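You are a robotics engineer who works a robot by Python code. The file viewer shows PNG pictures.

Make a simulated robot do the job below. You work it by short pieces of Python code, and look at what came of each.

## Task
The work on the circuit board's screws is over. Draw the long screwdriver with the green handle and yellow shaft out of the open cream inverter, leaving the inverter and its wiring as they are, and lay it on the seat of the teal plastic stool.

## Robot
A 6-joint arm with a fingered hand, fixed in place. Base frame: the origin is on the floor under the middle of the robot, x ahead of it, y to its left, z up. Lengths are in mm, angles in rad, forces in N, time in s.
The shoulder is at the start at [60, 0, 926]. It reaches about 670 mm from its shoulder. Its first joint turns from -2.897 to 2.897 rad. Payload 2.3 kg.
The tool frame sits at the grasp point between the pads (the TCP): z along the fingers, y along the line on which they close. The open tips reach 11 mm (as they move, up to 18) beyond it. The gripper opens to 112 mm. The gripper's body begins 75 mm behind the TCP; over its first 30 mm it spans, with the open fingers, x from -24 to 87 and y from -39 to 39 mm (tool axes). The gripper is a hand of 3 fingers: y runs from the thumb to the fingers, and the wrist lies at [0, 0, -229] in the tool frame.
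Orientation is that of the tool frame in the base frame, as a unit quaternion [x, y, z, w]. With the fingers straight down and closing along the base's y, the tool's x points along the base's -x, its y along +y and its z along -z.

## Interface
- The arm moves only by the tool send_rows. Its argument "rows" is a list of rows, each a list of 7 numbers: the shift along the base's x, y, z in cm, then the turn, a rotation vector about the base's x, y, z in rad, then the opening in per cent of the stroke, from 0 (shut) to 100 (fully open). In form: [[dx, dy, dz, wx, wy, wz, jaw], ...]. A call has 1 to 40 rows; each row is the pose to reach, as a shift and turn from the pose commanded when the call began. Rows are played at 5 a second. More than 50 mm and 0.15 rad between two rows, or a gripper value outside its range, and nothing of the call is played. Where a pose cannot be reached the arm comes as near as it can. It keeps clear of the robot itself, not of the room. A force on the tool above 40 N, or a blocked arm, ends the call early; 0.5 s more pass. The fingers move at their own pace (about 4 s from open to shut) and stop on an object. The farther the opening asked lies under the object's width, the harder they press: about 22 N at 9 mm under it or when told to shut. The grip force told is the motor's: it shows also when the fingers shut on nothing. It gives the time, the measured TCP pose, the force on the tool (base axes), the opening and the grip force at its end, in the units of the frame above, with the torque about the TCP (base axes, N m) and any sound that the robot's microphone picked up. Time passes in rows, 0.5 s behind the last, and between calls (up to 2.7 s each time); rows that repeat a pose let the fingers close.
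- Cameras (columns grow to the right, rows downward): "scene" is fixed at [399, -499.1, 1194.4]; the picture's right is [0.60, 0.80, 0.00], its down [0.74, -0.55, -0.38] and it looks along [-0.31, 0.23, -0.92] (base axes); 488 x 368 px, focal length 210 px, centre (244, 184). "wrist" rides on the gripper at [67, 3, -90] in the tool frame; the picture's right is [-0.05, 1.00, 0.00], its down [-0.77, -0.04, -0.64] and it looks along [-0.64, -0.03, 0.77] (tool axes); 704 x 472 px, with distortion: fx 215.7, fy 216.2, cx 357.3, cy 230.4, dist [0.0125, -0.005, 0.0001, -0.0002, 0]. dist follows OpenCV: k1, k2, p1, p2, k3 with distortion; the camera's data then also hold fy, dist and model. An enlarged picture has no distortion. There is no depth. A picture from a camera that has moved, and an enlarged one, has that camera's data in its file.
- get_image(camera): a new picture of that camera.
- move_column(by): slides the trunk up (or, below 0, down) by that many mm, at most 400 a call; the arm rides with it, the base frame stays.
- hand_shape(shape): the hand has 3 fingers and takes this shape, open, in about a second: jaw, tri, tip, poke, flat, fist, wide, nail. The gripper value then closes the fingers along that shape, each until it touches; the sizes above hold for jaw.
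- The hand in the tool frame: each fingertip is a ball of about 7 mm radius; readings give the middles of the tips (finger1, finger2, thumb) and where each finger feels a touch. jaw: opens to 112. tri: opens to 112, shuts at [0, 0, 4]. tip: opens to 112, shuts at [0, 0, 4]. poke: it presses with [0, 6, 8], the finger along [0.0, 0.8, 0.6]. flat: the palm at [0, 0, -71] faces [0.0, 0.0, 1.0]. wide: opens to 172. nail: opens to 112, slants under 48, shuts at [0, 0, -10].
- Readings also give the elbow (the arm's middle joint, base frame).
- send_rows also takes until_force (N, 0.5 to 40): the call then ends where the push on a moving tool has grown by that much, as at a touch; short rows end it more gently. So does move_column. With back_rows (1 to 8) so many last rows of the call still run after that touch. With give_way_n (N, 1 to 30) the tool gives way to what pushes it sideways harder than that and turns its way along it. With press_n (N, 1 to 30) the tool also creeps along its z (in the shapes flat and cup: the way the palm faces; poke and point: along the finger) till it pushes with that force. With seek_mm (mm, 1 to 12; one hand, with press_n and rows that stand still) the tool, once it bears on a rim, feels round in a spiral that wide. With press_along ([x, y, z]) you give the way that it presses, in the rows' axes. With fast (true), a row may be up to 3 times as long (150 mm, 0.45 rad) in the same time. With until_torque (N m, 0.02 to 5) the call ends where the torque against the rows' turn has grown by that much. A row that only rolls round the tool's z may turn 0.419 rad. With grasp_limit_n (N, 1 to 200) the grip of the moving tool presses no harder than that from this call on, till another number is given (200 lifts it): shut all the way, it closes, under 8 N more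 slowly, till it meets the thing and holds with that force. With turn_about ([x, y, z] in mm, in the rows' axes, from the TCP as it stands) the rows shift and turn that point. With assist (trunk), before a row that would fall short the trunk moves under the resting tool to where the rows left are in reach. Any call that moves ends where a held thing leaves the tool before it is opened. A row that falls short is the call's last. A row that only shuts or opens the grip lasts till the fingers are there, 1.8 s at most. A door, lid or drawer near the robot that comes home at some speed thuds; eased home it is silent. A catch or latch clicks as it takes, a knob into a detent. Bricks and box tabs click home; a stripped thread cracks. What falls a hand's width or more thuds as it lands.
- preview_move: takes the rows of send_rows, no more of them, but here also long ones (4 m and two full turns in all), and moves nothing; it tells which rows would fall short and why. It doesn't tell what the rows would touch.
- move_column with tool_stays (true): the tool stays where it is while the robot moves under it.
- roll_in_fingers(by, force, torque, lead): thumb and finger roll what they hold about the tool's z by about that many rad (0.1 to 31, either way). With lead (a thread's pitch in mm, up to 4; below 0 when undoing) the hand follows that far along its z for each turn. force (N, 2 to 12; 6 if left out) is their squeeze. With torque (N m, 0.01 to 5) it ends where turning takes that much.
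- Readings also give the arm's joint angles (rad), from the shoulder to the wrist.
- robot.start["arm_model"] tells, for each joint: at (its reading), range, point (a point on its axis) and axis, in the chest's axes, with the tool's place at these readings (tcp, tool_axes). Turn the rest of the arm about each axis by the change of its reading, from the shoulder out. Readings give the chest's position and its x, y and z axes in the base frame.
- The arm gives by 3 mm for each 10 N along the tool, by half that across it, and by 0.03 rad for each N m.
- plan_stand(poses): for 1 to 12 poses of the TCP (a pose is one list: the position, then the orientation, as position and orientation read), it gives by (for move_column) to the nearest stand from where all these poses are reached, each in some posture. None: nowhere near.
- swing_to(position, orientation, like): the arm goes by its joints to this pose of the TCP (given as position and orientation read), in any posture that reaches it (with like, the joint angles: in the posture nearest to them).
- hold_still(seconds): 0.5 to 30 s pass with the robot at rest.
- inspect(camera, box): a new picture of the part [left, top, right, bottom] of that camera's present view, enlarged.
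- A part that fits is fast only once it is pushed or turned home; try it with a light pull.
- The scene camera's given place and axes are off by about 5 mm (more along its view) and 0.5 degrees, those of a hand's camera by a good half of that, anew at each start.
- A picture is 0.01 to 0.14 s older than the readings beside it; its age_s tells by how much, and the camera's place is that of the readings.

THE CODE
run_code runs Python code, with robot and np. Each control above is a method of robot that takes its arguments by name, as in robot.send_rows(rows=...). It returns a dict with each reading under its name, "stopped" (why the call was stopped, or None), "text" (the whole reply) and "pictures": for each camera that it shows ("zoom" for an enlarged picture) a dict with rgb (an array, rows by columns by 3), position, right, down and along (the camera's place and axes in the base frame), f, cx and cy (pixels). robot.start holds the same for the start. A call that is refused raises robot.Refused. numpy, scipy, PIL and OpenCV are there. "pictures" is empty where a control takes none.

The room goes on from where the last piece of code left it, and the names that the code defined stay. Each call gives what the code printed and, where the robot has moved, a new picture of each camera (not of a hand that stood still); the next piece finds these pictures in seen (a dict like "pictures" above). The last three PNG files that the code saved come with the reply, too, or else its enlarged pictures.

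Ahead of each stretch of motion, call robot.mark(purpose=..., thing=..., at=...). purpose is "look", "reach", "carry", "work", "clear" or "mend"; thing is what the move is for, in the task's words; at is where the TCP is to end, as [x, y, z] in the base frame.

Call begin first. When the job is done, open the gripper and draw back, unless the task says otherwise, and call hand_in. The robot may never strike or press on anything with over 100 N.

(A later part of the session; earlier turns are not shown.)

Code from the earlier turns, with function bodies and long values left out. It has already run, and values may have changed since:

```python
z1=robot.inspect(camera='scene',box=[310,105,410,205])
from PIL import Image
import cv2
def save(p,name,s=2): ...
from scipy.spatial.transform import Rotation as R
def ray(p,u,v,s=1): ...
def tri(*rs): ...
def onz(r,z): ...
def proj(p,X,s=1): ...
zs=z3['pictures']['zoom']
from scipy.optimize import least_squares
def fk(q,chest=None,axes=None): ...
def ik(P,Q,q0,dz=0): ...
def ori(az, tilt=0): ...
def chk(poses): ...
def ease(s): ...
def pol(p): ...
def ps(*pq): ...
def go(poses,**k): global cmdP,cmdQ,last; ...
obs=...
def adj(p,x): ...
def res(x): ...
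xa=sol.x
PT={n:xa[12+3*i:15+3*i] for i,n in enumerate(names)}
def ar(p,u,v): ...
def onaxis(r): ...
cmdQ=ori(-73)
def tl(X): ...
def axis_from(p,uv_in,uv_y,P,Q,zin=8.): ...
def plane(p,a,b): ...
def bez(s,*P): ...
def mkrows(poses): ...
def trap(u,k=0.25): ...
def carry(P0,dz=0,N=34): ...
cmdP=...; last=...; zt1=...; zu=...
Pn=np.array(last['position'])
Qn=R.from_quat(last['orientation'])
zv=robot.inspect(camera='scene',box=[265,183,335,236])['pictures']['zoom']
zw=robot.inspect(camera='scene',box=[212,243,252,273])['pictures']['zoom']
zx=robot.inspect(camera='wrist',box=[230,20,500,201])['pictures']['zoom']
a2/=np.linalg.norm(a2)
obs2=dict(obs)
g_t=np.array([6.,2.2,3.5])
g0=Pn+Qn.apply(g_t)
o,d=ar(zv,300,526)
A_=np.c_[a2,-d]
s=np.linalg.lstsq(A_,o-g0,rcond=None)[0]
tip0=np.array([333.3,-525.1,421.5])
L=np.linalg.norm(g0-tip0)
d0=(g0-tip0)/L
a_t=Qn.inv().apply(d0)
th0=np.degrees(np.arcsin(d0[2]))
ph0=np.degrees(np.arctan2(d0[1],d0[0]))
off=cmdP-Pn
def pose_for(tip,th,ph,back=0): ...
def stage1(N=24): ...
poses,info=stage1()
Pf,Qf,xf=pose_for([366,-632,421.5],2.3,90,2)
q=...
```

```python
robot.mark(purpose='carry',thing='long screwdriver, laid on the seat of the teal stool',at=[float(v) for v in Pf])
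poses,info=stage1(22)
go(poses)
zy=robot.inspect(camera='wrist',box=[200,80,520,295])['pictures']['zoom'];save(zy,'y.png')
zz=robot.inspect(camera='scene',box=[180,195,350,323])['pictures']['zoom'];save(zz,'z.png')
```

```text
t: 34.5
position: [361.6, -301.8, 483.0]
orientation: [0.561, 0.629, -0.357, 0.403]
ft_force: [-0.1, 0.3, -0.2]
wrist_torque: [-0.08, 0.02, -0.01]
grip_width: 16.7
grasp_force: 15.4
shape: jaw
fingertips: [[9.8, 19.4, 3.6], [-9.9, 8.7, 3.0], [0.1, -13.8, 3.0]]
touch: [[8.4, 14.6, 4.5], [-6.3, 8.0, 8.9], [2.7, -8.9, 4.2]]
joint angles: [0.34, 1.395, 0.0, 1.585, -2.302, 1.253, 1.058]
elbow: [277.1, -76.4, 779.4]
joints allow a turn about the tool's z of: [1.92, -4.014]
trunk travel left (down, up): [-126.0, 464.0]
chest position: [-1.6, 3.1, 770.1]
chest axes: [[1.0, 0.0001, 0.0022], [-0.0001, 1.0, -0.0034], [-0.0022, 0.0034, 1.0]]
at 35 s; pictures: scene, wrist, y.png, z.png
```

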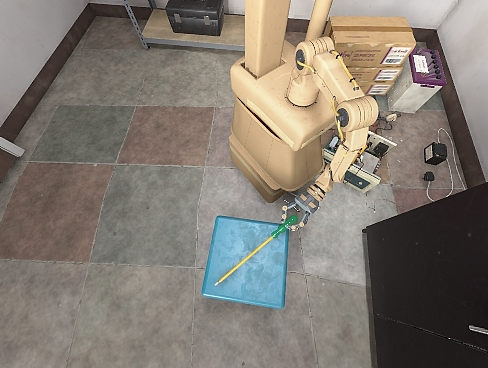

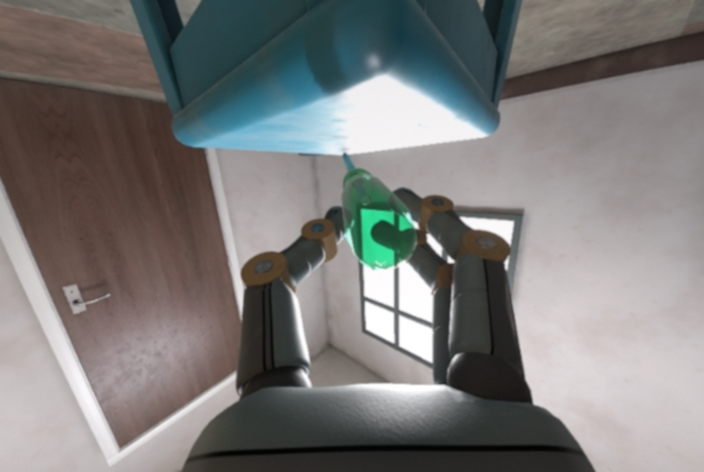

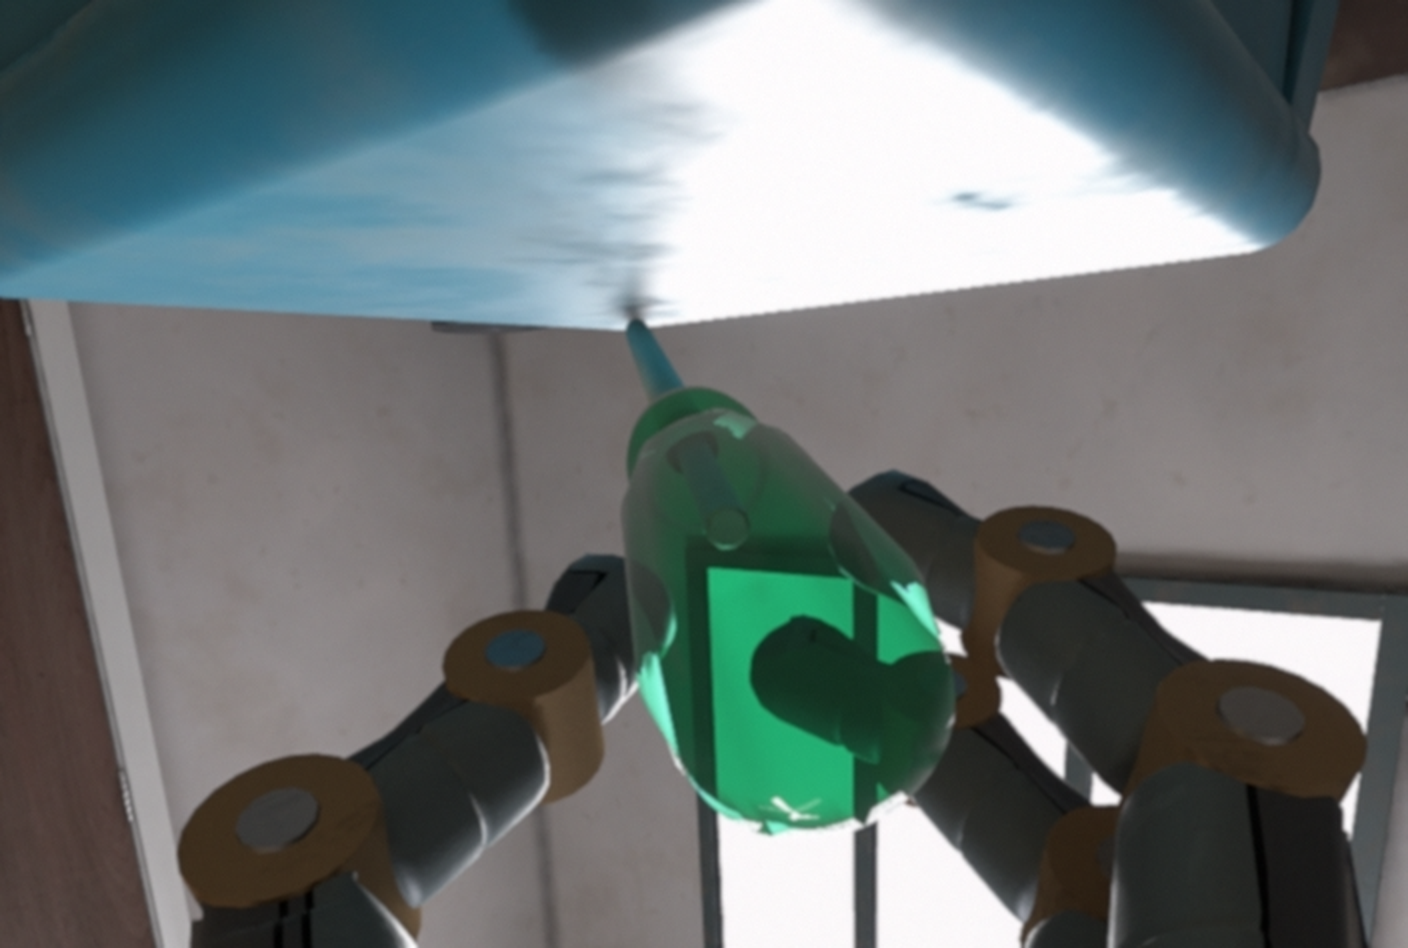

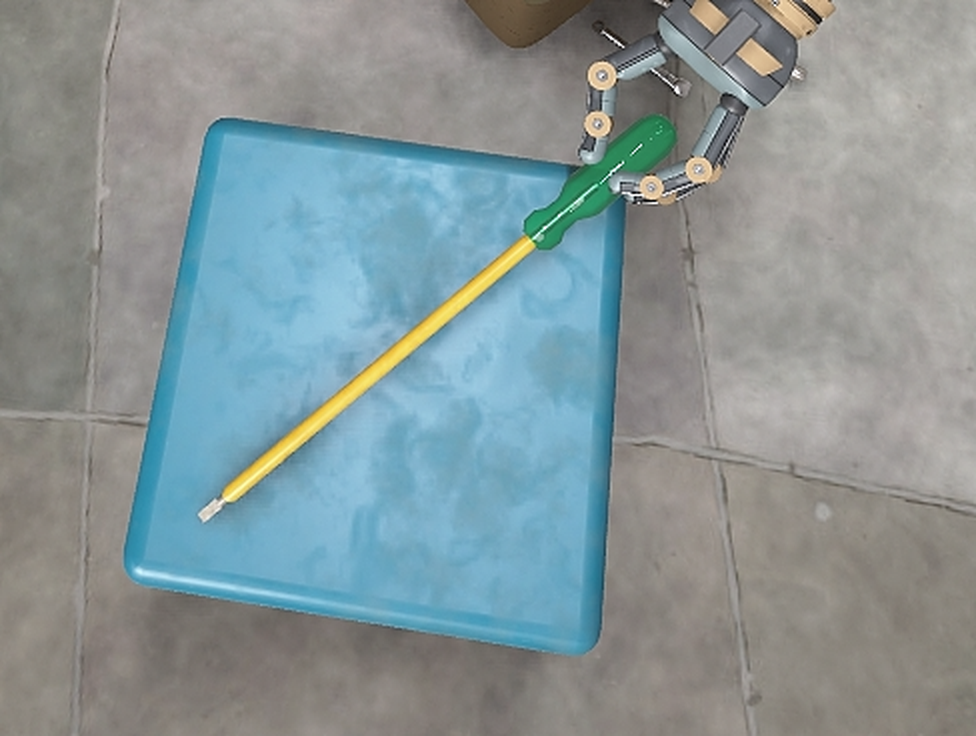

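```python
Pn=np.array(last['position']);Qn=R.from_quat(last['orientation'])
W6=robot.get_image(camera='wrist')['pictures']['wrist'];print(W6['position'])
print('tip',tri(ar(zy,634,322),ar(zz,202,518)))
print('D flat',tri(ar(zy,632,329),ar(zz,152,562)))
print('C flat',tri(ar(zy,1250,248),ar(zz,582,625)))
print('B flat',tri(ray(adj(W6,xa),383,76),ar(zz,607,180)))
print('outer', [onz(ar(zz,*uv),405).round() for uv in [(212,122),(622,170),(595,650),(129,578)]])
print('stool moved?',np.abs(cv2.GaussianBlur(zz['rgb'],(3,3),0).astype(int)-cv2.GaussianBlur(zu['rgb'],(3,3),0))[270:340,50:320].max(), onz(ray(zs,141,62),407),onz(ray(zz,220,126,2),407))
```

```text
[ 352.8 -192.2  460.5]
tip (array([ 371.504, -607.809,  421.348]), [2.4, 2.4])
D flat (array([ 372.675, -643.439,  421.062]), [1.9, 1.9])
C flat (array([ 543.359, -466.981,  419.461]), [1.3, 1.3])
B flat (array([ 369.232, -290.37 ,  420.979]), [6.8, 6.8])
outer [array([ 175., -472.,  405.]), array([ 363., -275.,  405.]), array([ 559., -469.,  405.]), array([ 369., -662.,  405.])]
stool moved? 10 [ 189.551 -463.202  407.   ] [ 188.319 -464.024  407.   ]
at 35 s; pictures: none, as the robot has not moved
```

```python
P0=cmdP.copy();E=np.array([365.,-325,435.]);N=12
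poses=[]
for i in range(1,N+1):
    s=1-(1-i/N)**1.6
    poses.append((bez(s,P0,[364,-322,462],[365,-325,452],E),ori(96.3,67.2+(73.5-67.2)*min(1,s/0.8)),0))
pv=robot.preview_move(rows=mkrows(poses))['text'];print(pv)
if pv.startswith('every'):
    robot.mark(purpose='carry',thing='long screwdriver, laid on the seat of the teal stool',at=[365,-325,439])
    go(poses,until_force=2.5)
    zy=robot.inspect(camera='wrist',box=[200,80,520,295])['pictures']['zoom'];save(zy,'y.png')
    zz=robot.inspect(camera='scene',box=[180,195,350,323])['pictures']['zoom'];save(zz,'z.png')
```

```text
every row is in reach
fingertips at the last pose, as now bent (base frame): [[383.0, -323.0, 424.0], [374.0, -329.0, 443.0], [351.0, -329.0, 434.0]]
t: 37.5
position: [363.5, -323.4, 442.7]
orientation: [0.533, 0.598, -0.398, 0.447]
ft_force: [0.3, -0.1, 0.0]
wrist_torque: [-0.09, -0.01, 0.01]
grip_width: 16.4
grasp_force: 21.9
shape: jaw
fingertips: [[9.8, 19.4, 3.6], [-9.9, 8.7, 3.0], [-0.3, -13.3, 3.4]]
touch: [[9.2, 14.5, 2.6], [-6.3, 8.0, 10.1], [1.1, -9.2, 4.0]]
joint angles: [0.368, 1.735, 0.0, 1.166, -2.368, 1.389, 0.942]
elbow: [268.0, -77.7, 703.1]
joints allow a turn about the tool's z of: [1.92, -3.84]
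trunk travel left (down, up): [-126.0, 464.0]
chest position: [-1.8, 3.3, 770.1]
chest axes: [[1.0, 0.0001, 0.0024], [-0.0001, 1.0, -0.0035], [-0.0024, 0.0035, 1.0]]
stopped in row 11: the force on the tool changed by as much as was asked; the commanded pose now lies on the row's line, as far along as the tool got
at 38 s; pictures: scene, wrist, y.png, z.png
```

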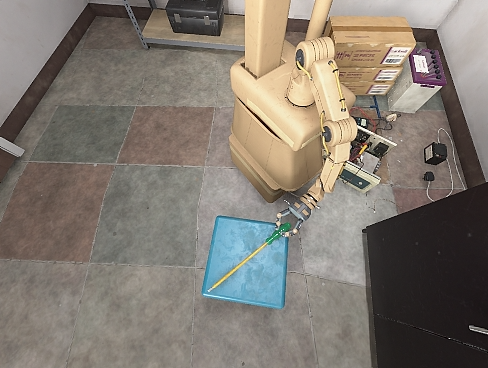

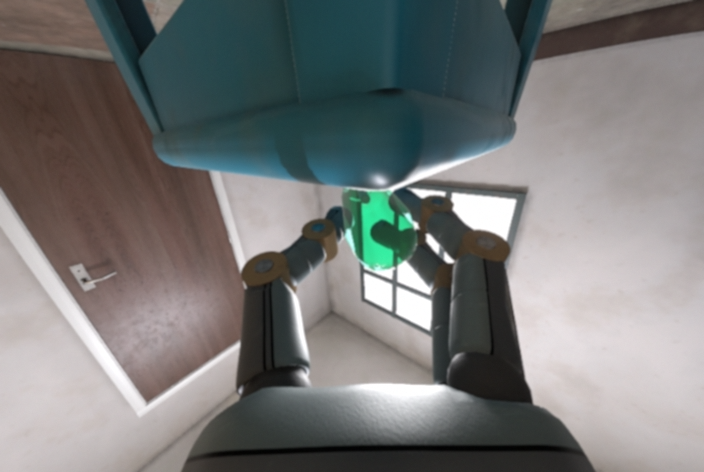

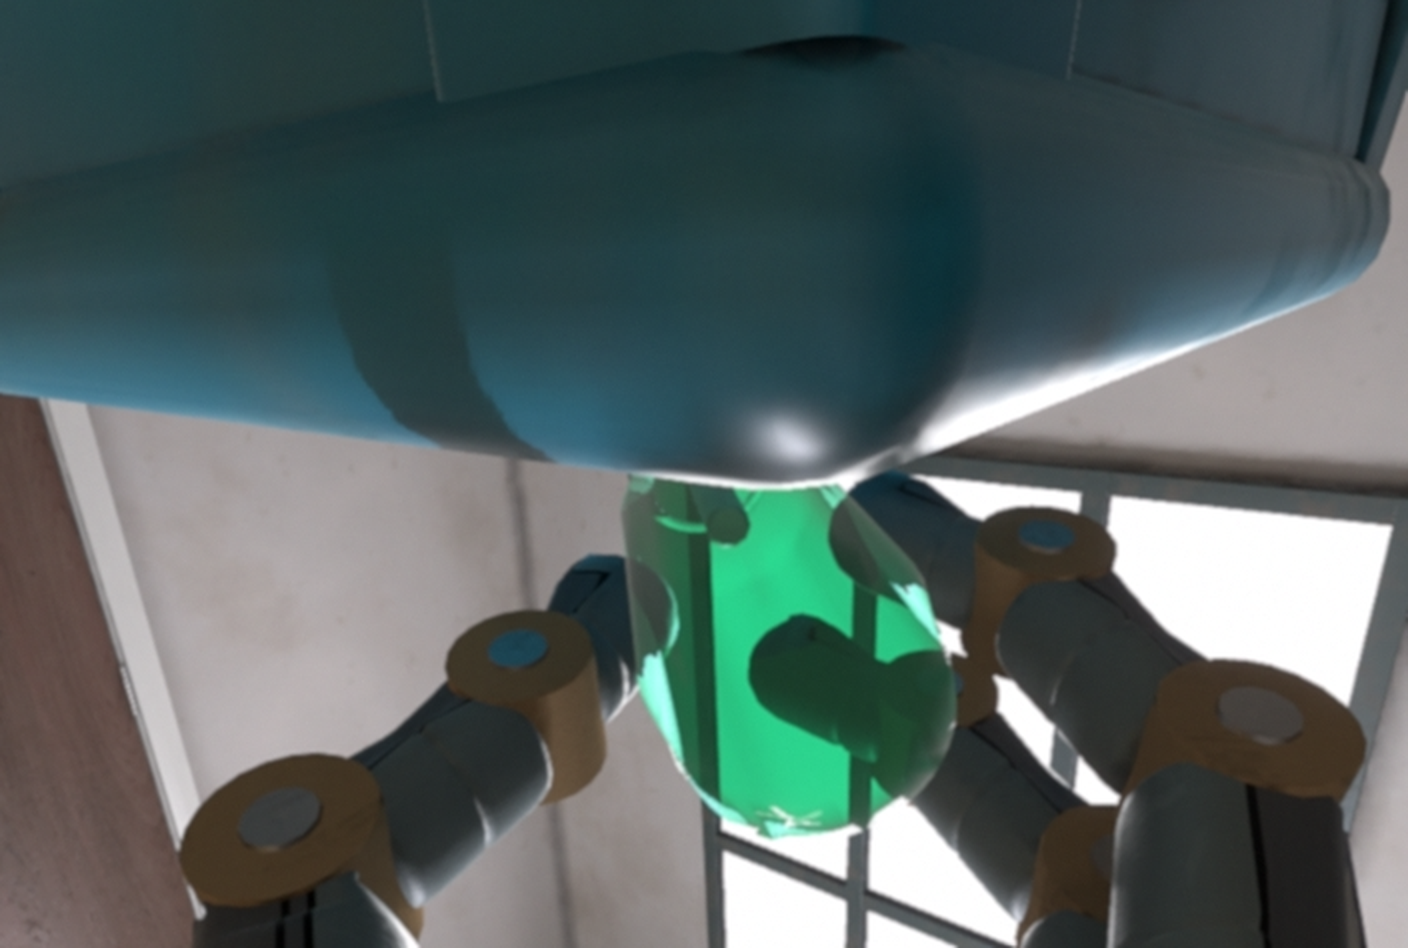

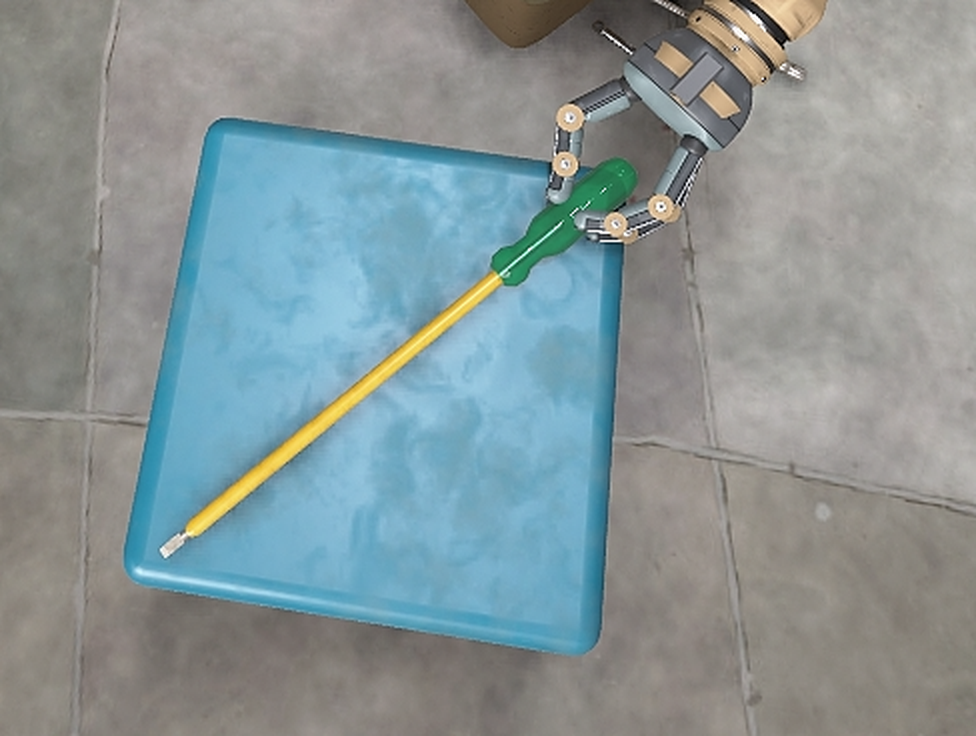

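```python
robot.mark(purpose='clear',thing='long screwdriver on the stool',at=[360,-250,540])
P0=cmdP-[0,0,1.5];Q0=cmdQ
go([(P0,Q0,j) for j in (12,18,23,28,34,42,50)])
zz2=robot.inspect(camera='scene',box=[180,195,350,323])['pictures']['zoom'];save(zz2,'z.png')
zy=robot.inspect(camera='wrist',box=[200,80,520,295])['pictures']['zoom'];save(zy,'y.png')
```

```text
t: 40.6
position: [365.2, -324.5, 440.3]
orientation: [0.533, 0.598, -0.398, 0.447]
ft_force: [0.8, 0.6, -0.3]
mean force: [-0.05, 0.21, 1.08]
wrist_torque: [-0.01, 0.03, 0.0]
grip_width: 54.5
grasp_force: 0.1
shape: jaw
fingertips: [[10.4, 33.9, 5.1], [-9.5, 34.1, 4.0], [-0.5, -35.3, 2.9]]
joint angles: [0.368, 1.742, 0.0, 1.157, -2.367, 1.386, 0.941]
elbow: [265.4, -80.2, 701.5]
joints allow a turn about the tool's z of: [1.92, -3.84]
trunk travel left (down, up): [-126.0, 464.0]
chest position: [-1.6, 3.1, 770.1]
chest axes: [[1.0, 0.0001, 0.0022], [-0.0001, 1.0, -0.0033], [-0.0022, 0.0033, 1.0]]
at 41 s; pictures: scene, wrist, z.png, y.png
```

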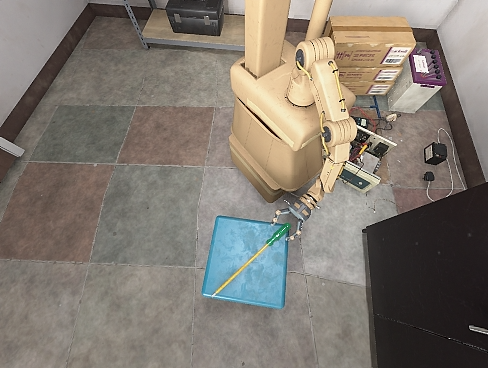

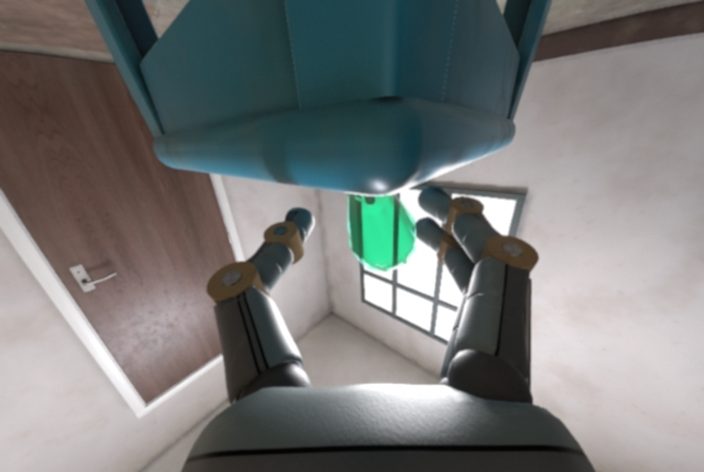

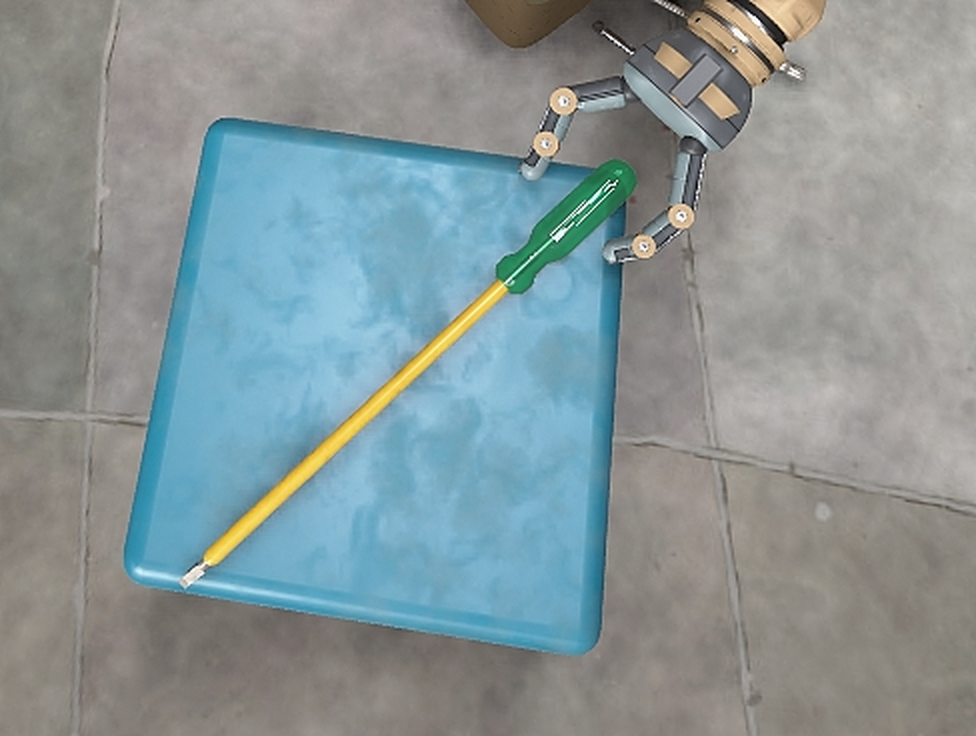

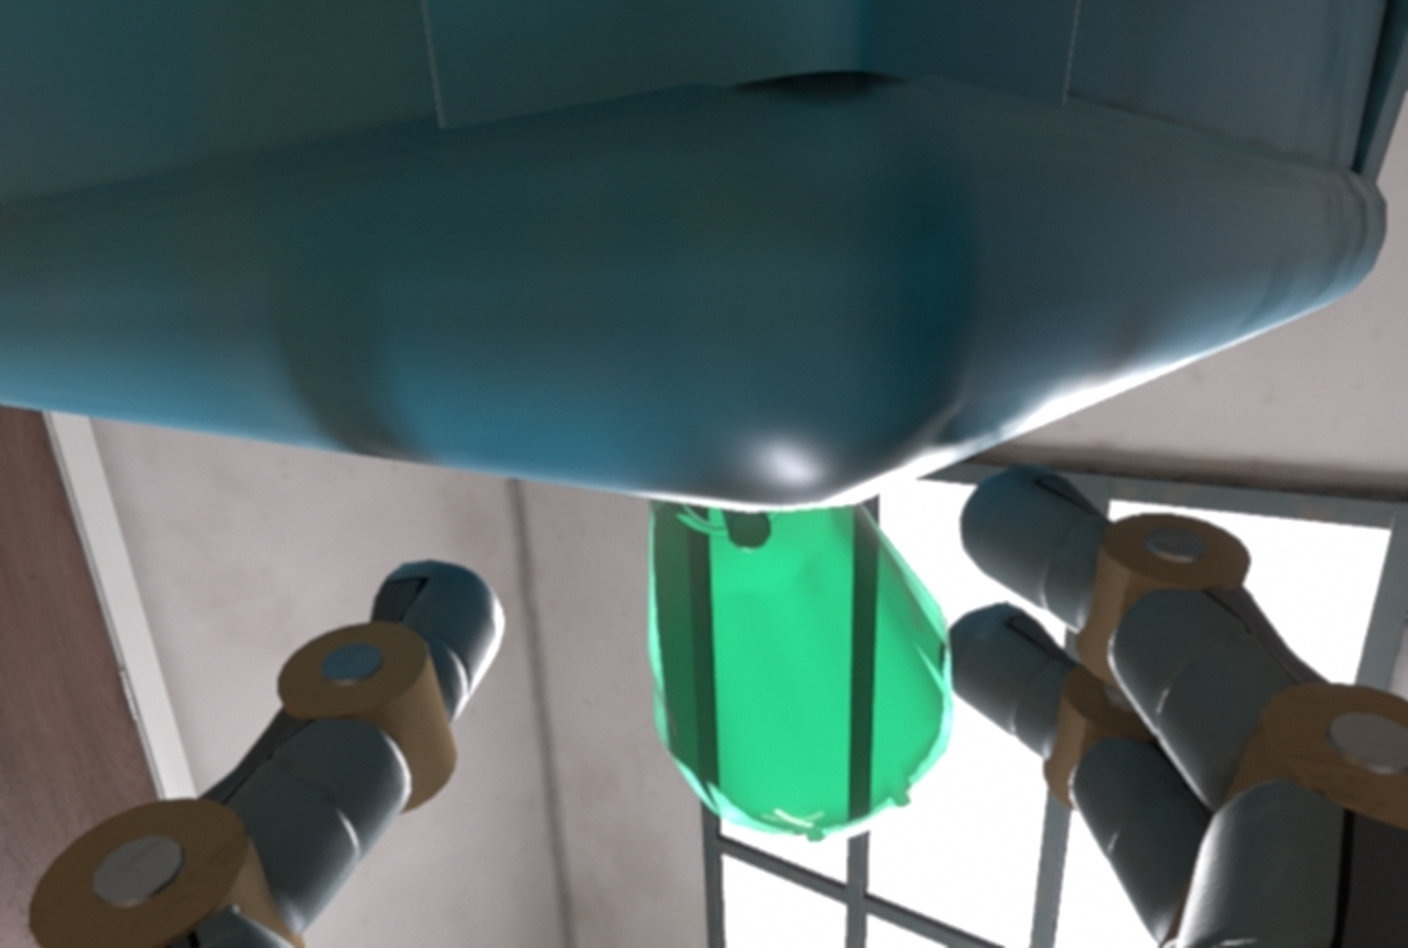

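```python
def dif(a,b): return int((np.abs(cv2.GaussianBlur(a['rgb'],(3,3),0).astype(int)-cv2.GaussianBlur(b['rgb'],(3,3),0)).max(2)>30).sum())
zz3=robot.inspect(camera='scene',box=[180,195,350,323])['pictures']['zoom'];print('changed px',dif(zz2,zz3))
P0=cmdP.copy();E=np.array([360,-250,540.]);N=10
poses=[(bez(ease(i/N),P0,P0+[-2,42,35],E),ori(96.3,73.5-13.5*ease(i/N)**2),min(100,50+6*i)) for i in range(1,N+1)]
pv=robot.preview_move(rows=mkrows(poses))['text'];print(pv)
if pv.startswith('every') and dif(zz2,zz3)<30:
    robot.mark(purpose='clear',thing='long screwdriver on the stool',at=[360,-250,540])
    go(poses)
zz4=robot.inspect(camera='scene',box=[180,195,350,323])['pictures']['zoom'];save(zz4,'z.png')
zy=robot.inspect(camera='wrist',box=[200,40,520,255])['pictures']['zoom'];save(zy,'y.png')
zi2=robot.inspect(camera='scene',box=[310,105,410,205])['pictures']['zoom']
Image.fromarray(np.hstack([z1['pictures']['zoom']['rgb'],zi2['rgb']])).save('cmp.png')
```

```text
changed px 0
every row is in reach
fingertips at the last pose, as now bent (base frame): [[395.0, -247.0, 527.0], [396.0, -256.0, 545.0], [326.0, -258.0, 537.0]]
t: 43.0
position: [359.5, -251.5, 538.5]
orientation: [0.576, 0.647, -0.334, 0.371]
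ft_force: [0.6, 0.3, -0.2]
wrist_torque: [0.03, -0.01, -0.02]
grip_width: 111.8
grasp_force: 0.0
shape: jaw
fingertips: [[10.0, 63.2, 4.4], [-9.7, 63.3, 4.1], [0.0, -64.0, 4.0]]
joint angles: [0.201, 1.075, 0.0, 1.873, -2.084, 1.166, 1.023]
elbow: [270.9, -43.9, 853.1]
joints allow a turn about the tool's z of: [1.92, -4.014]
trunk travel left (down, up): [-126.0, 464.0]
chest position: [-1.6, 3.2, 770.1]
chest axes: [[1.0, 0.0001, 0.0022], [-0.0001, 1.0, -0.0034], [-0.0022, 0.0034, 1.0]]
at 43 s; pictures: scene, wrist, z.png, y.png, cmp.png
```

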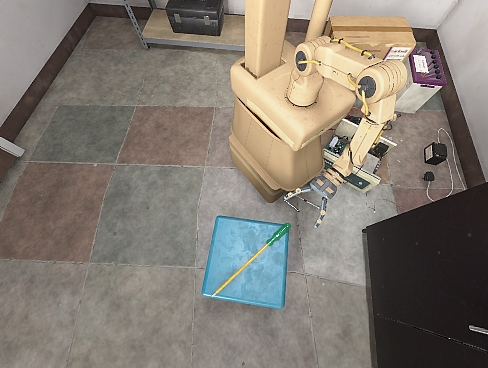

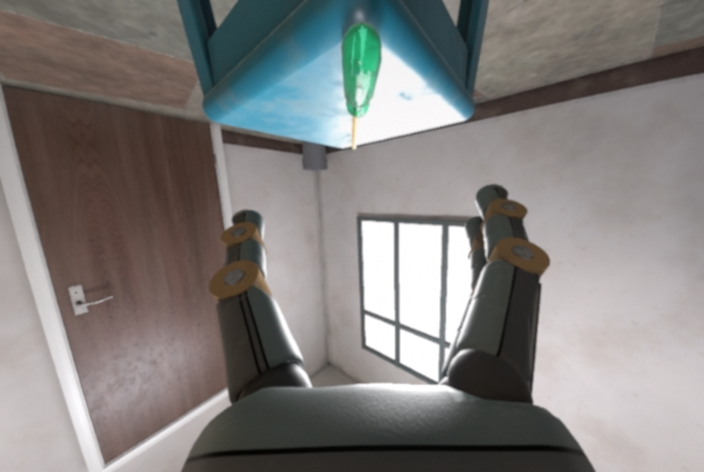

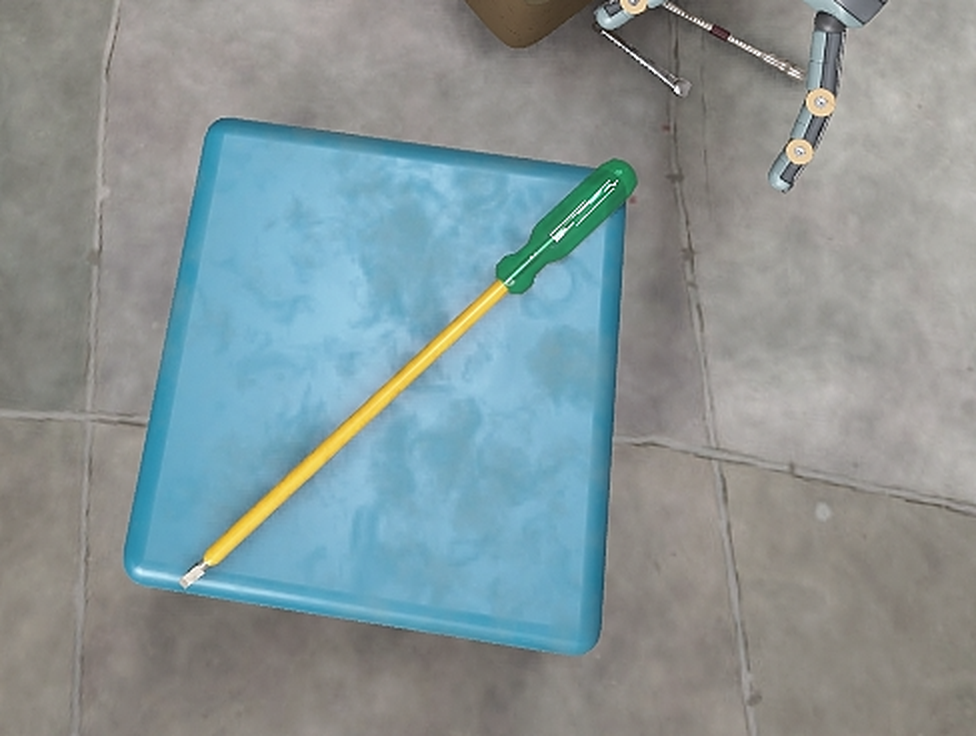

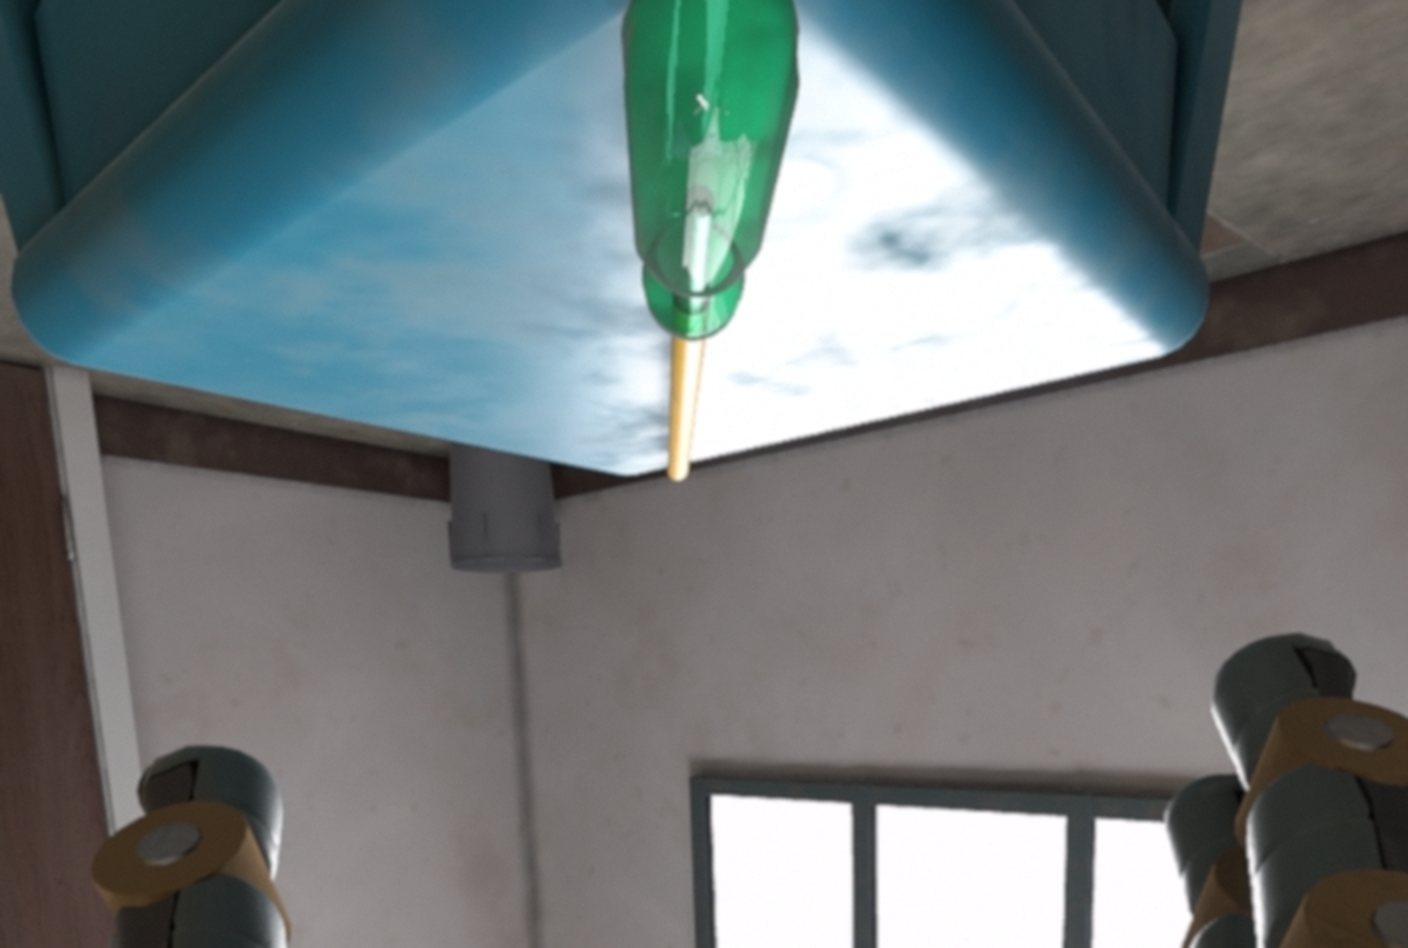

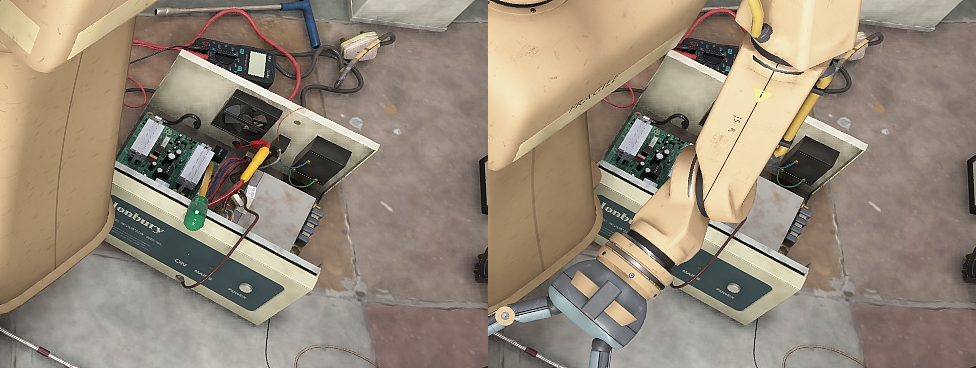

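Request:
hand_in()

```text
Handed in.
```

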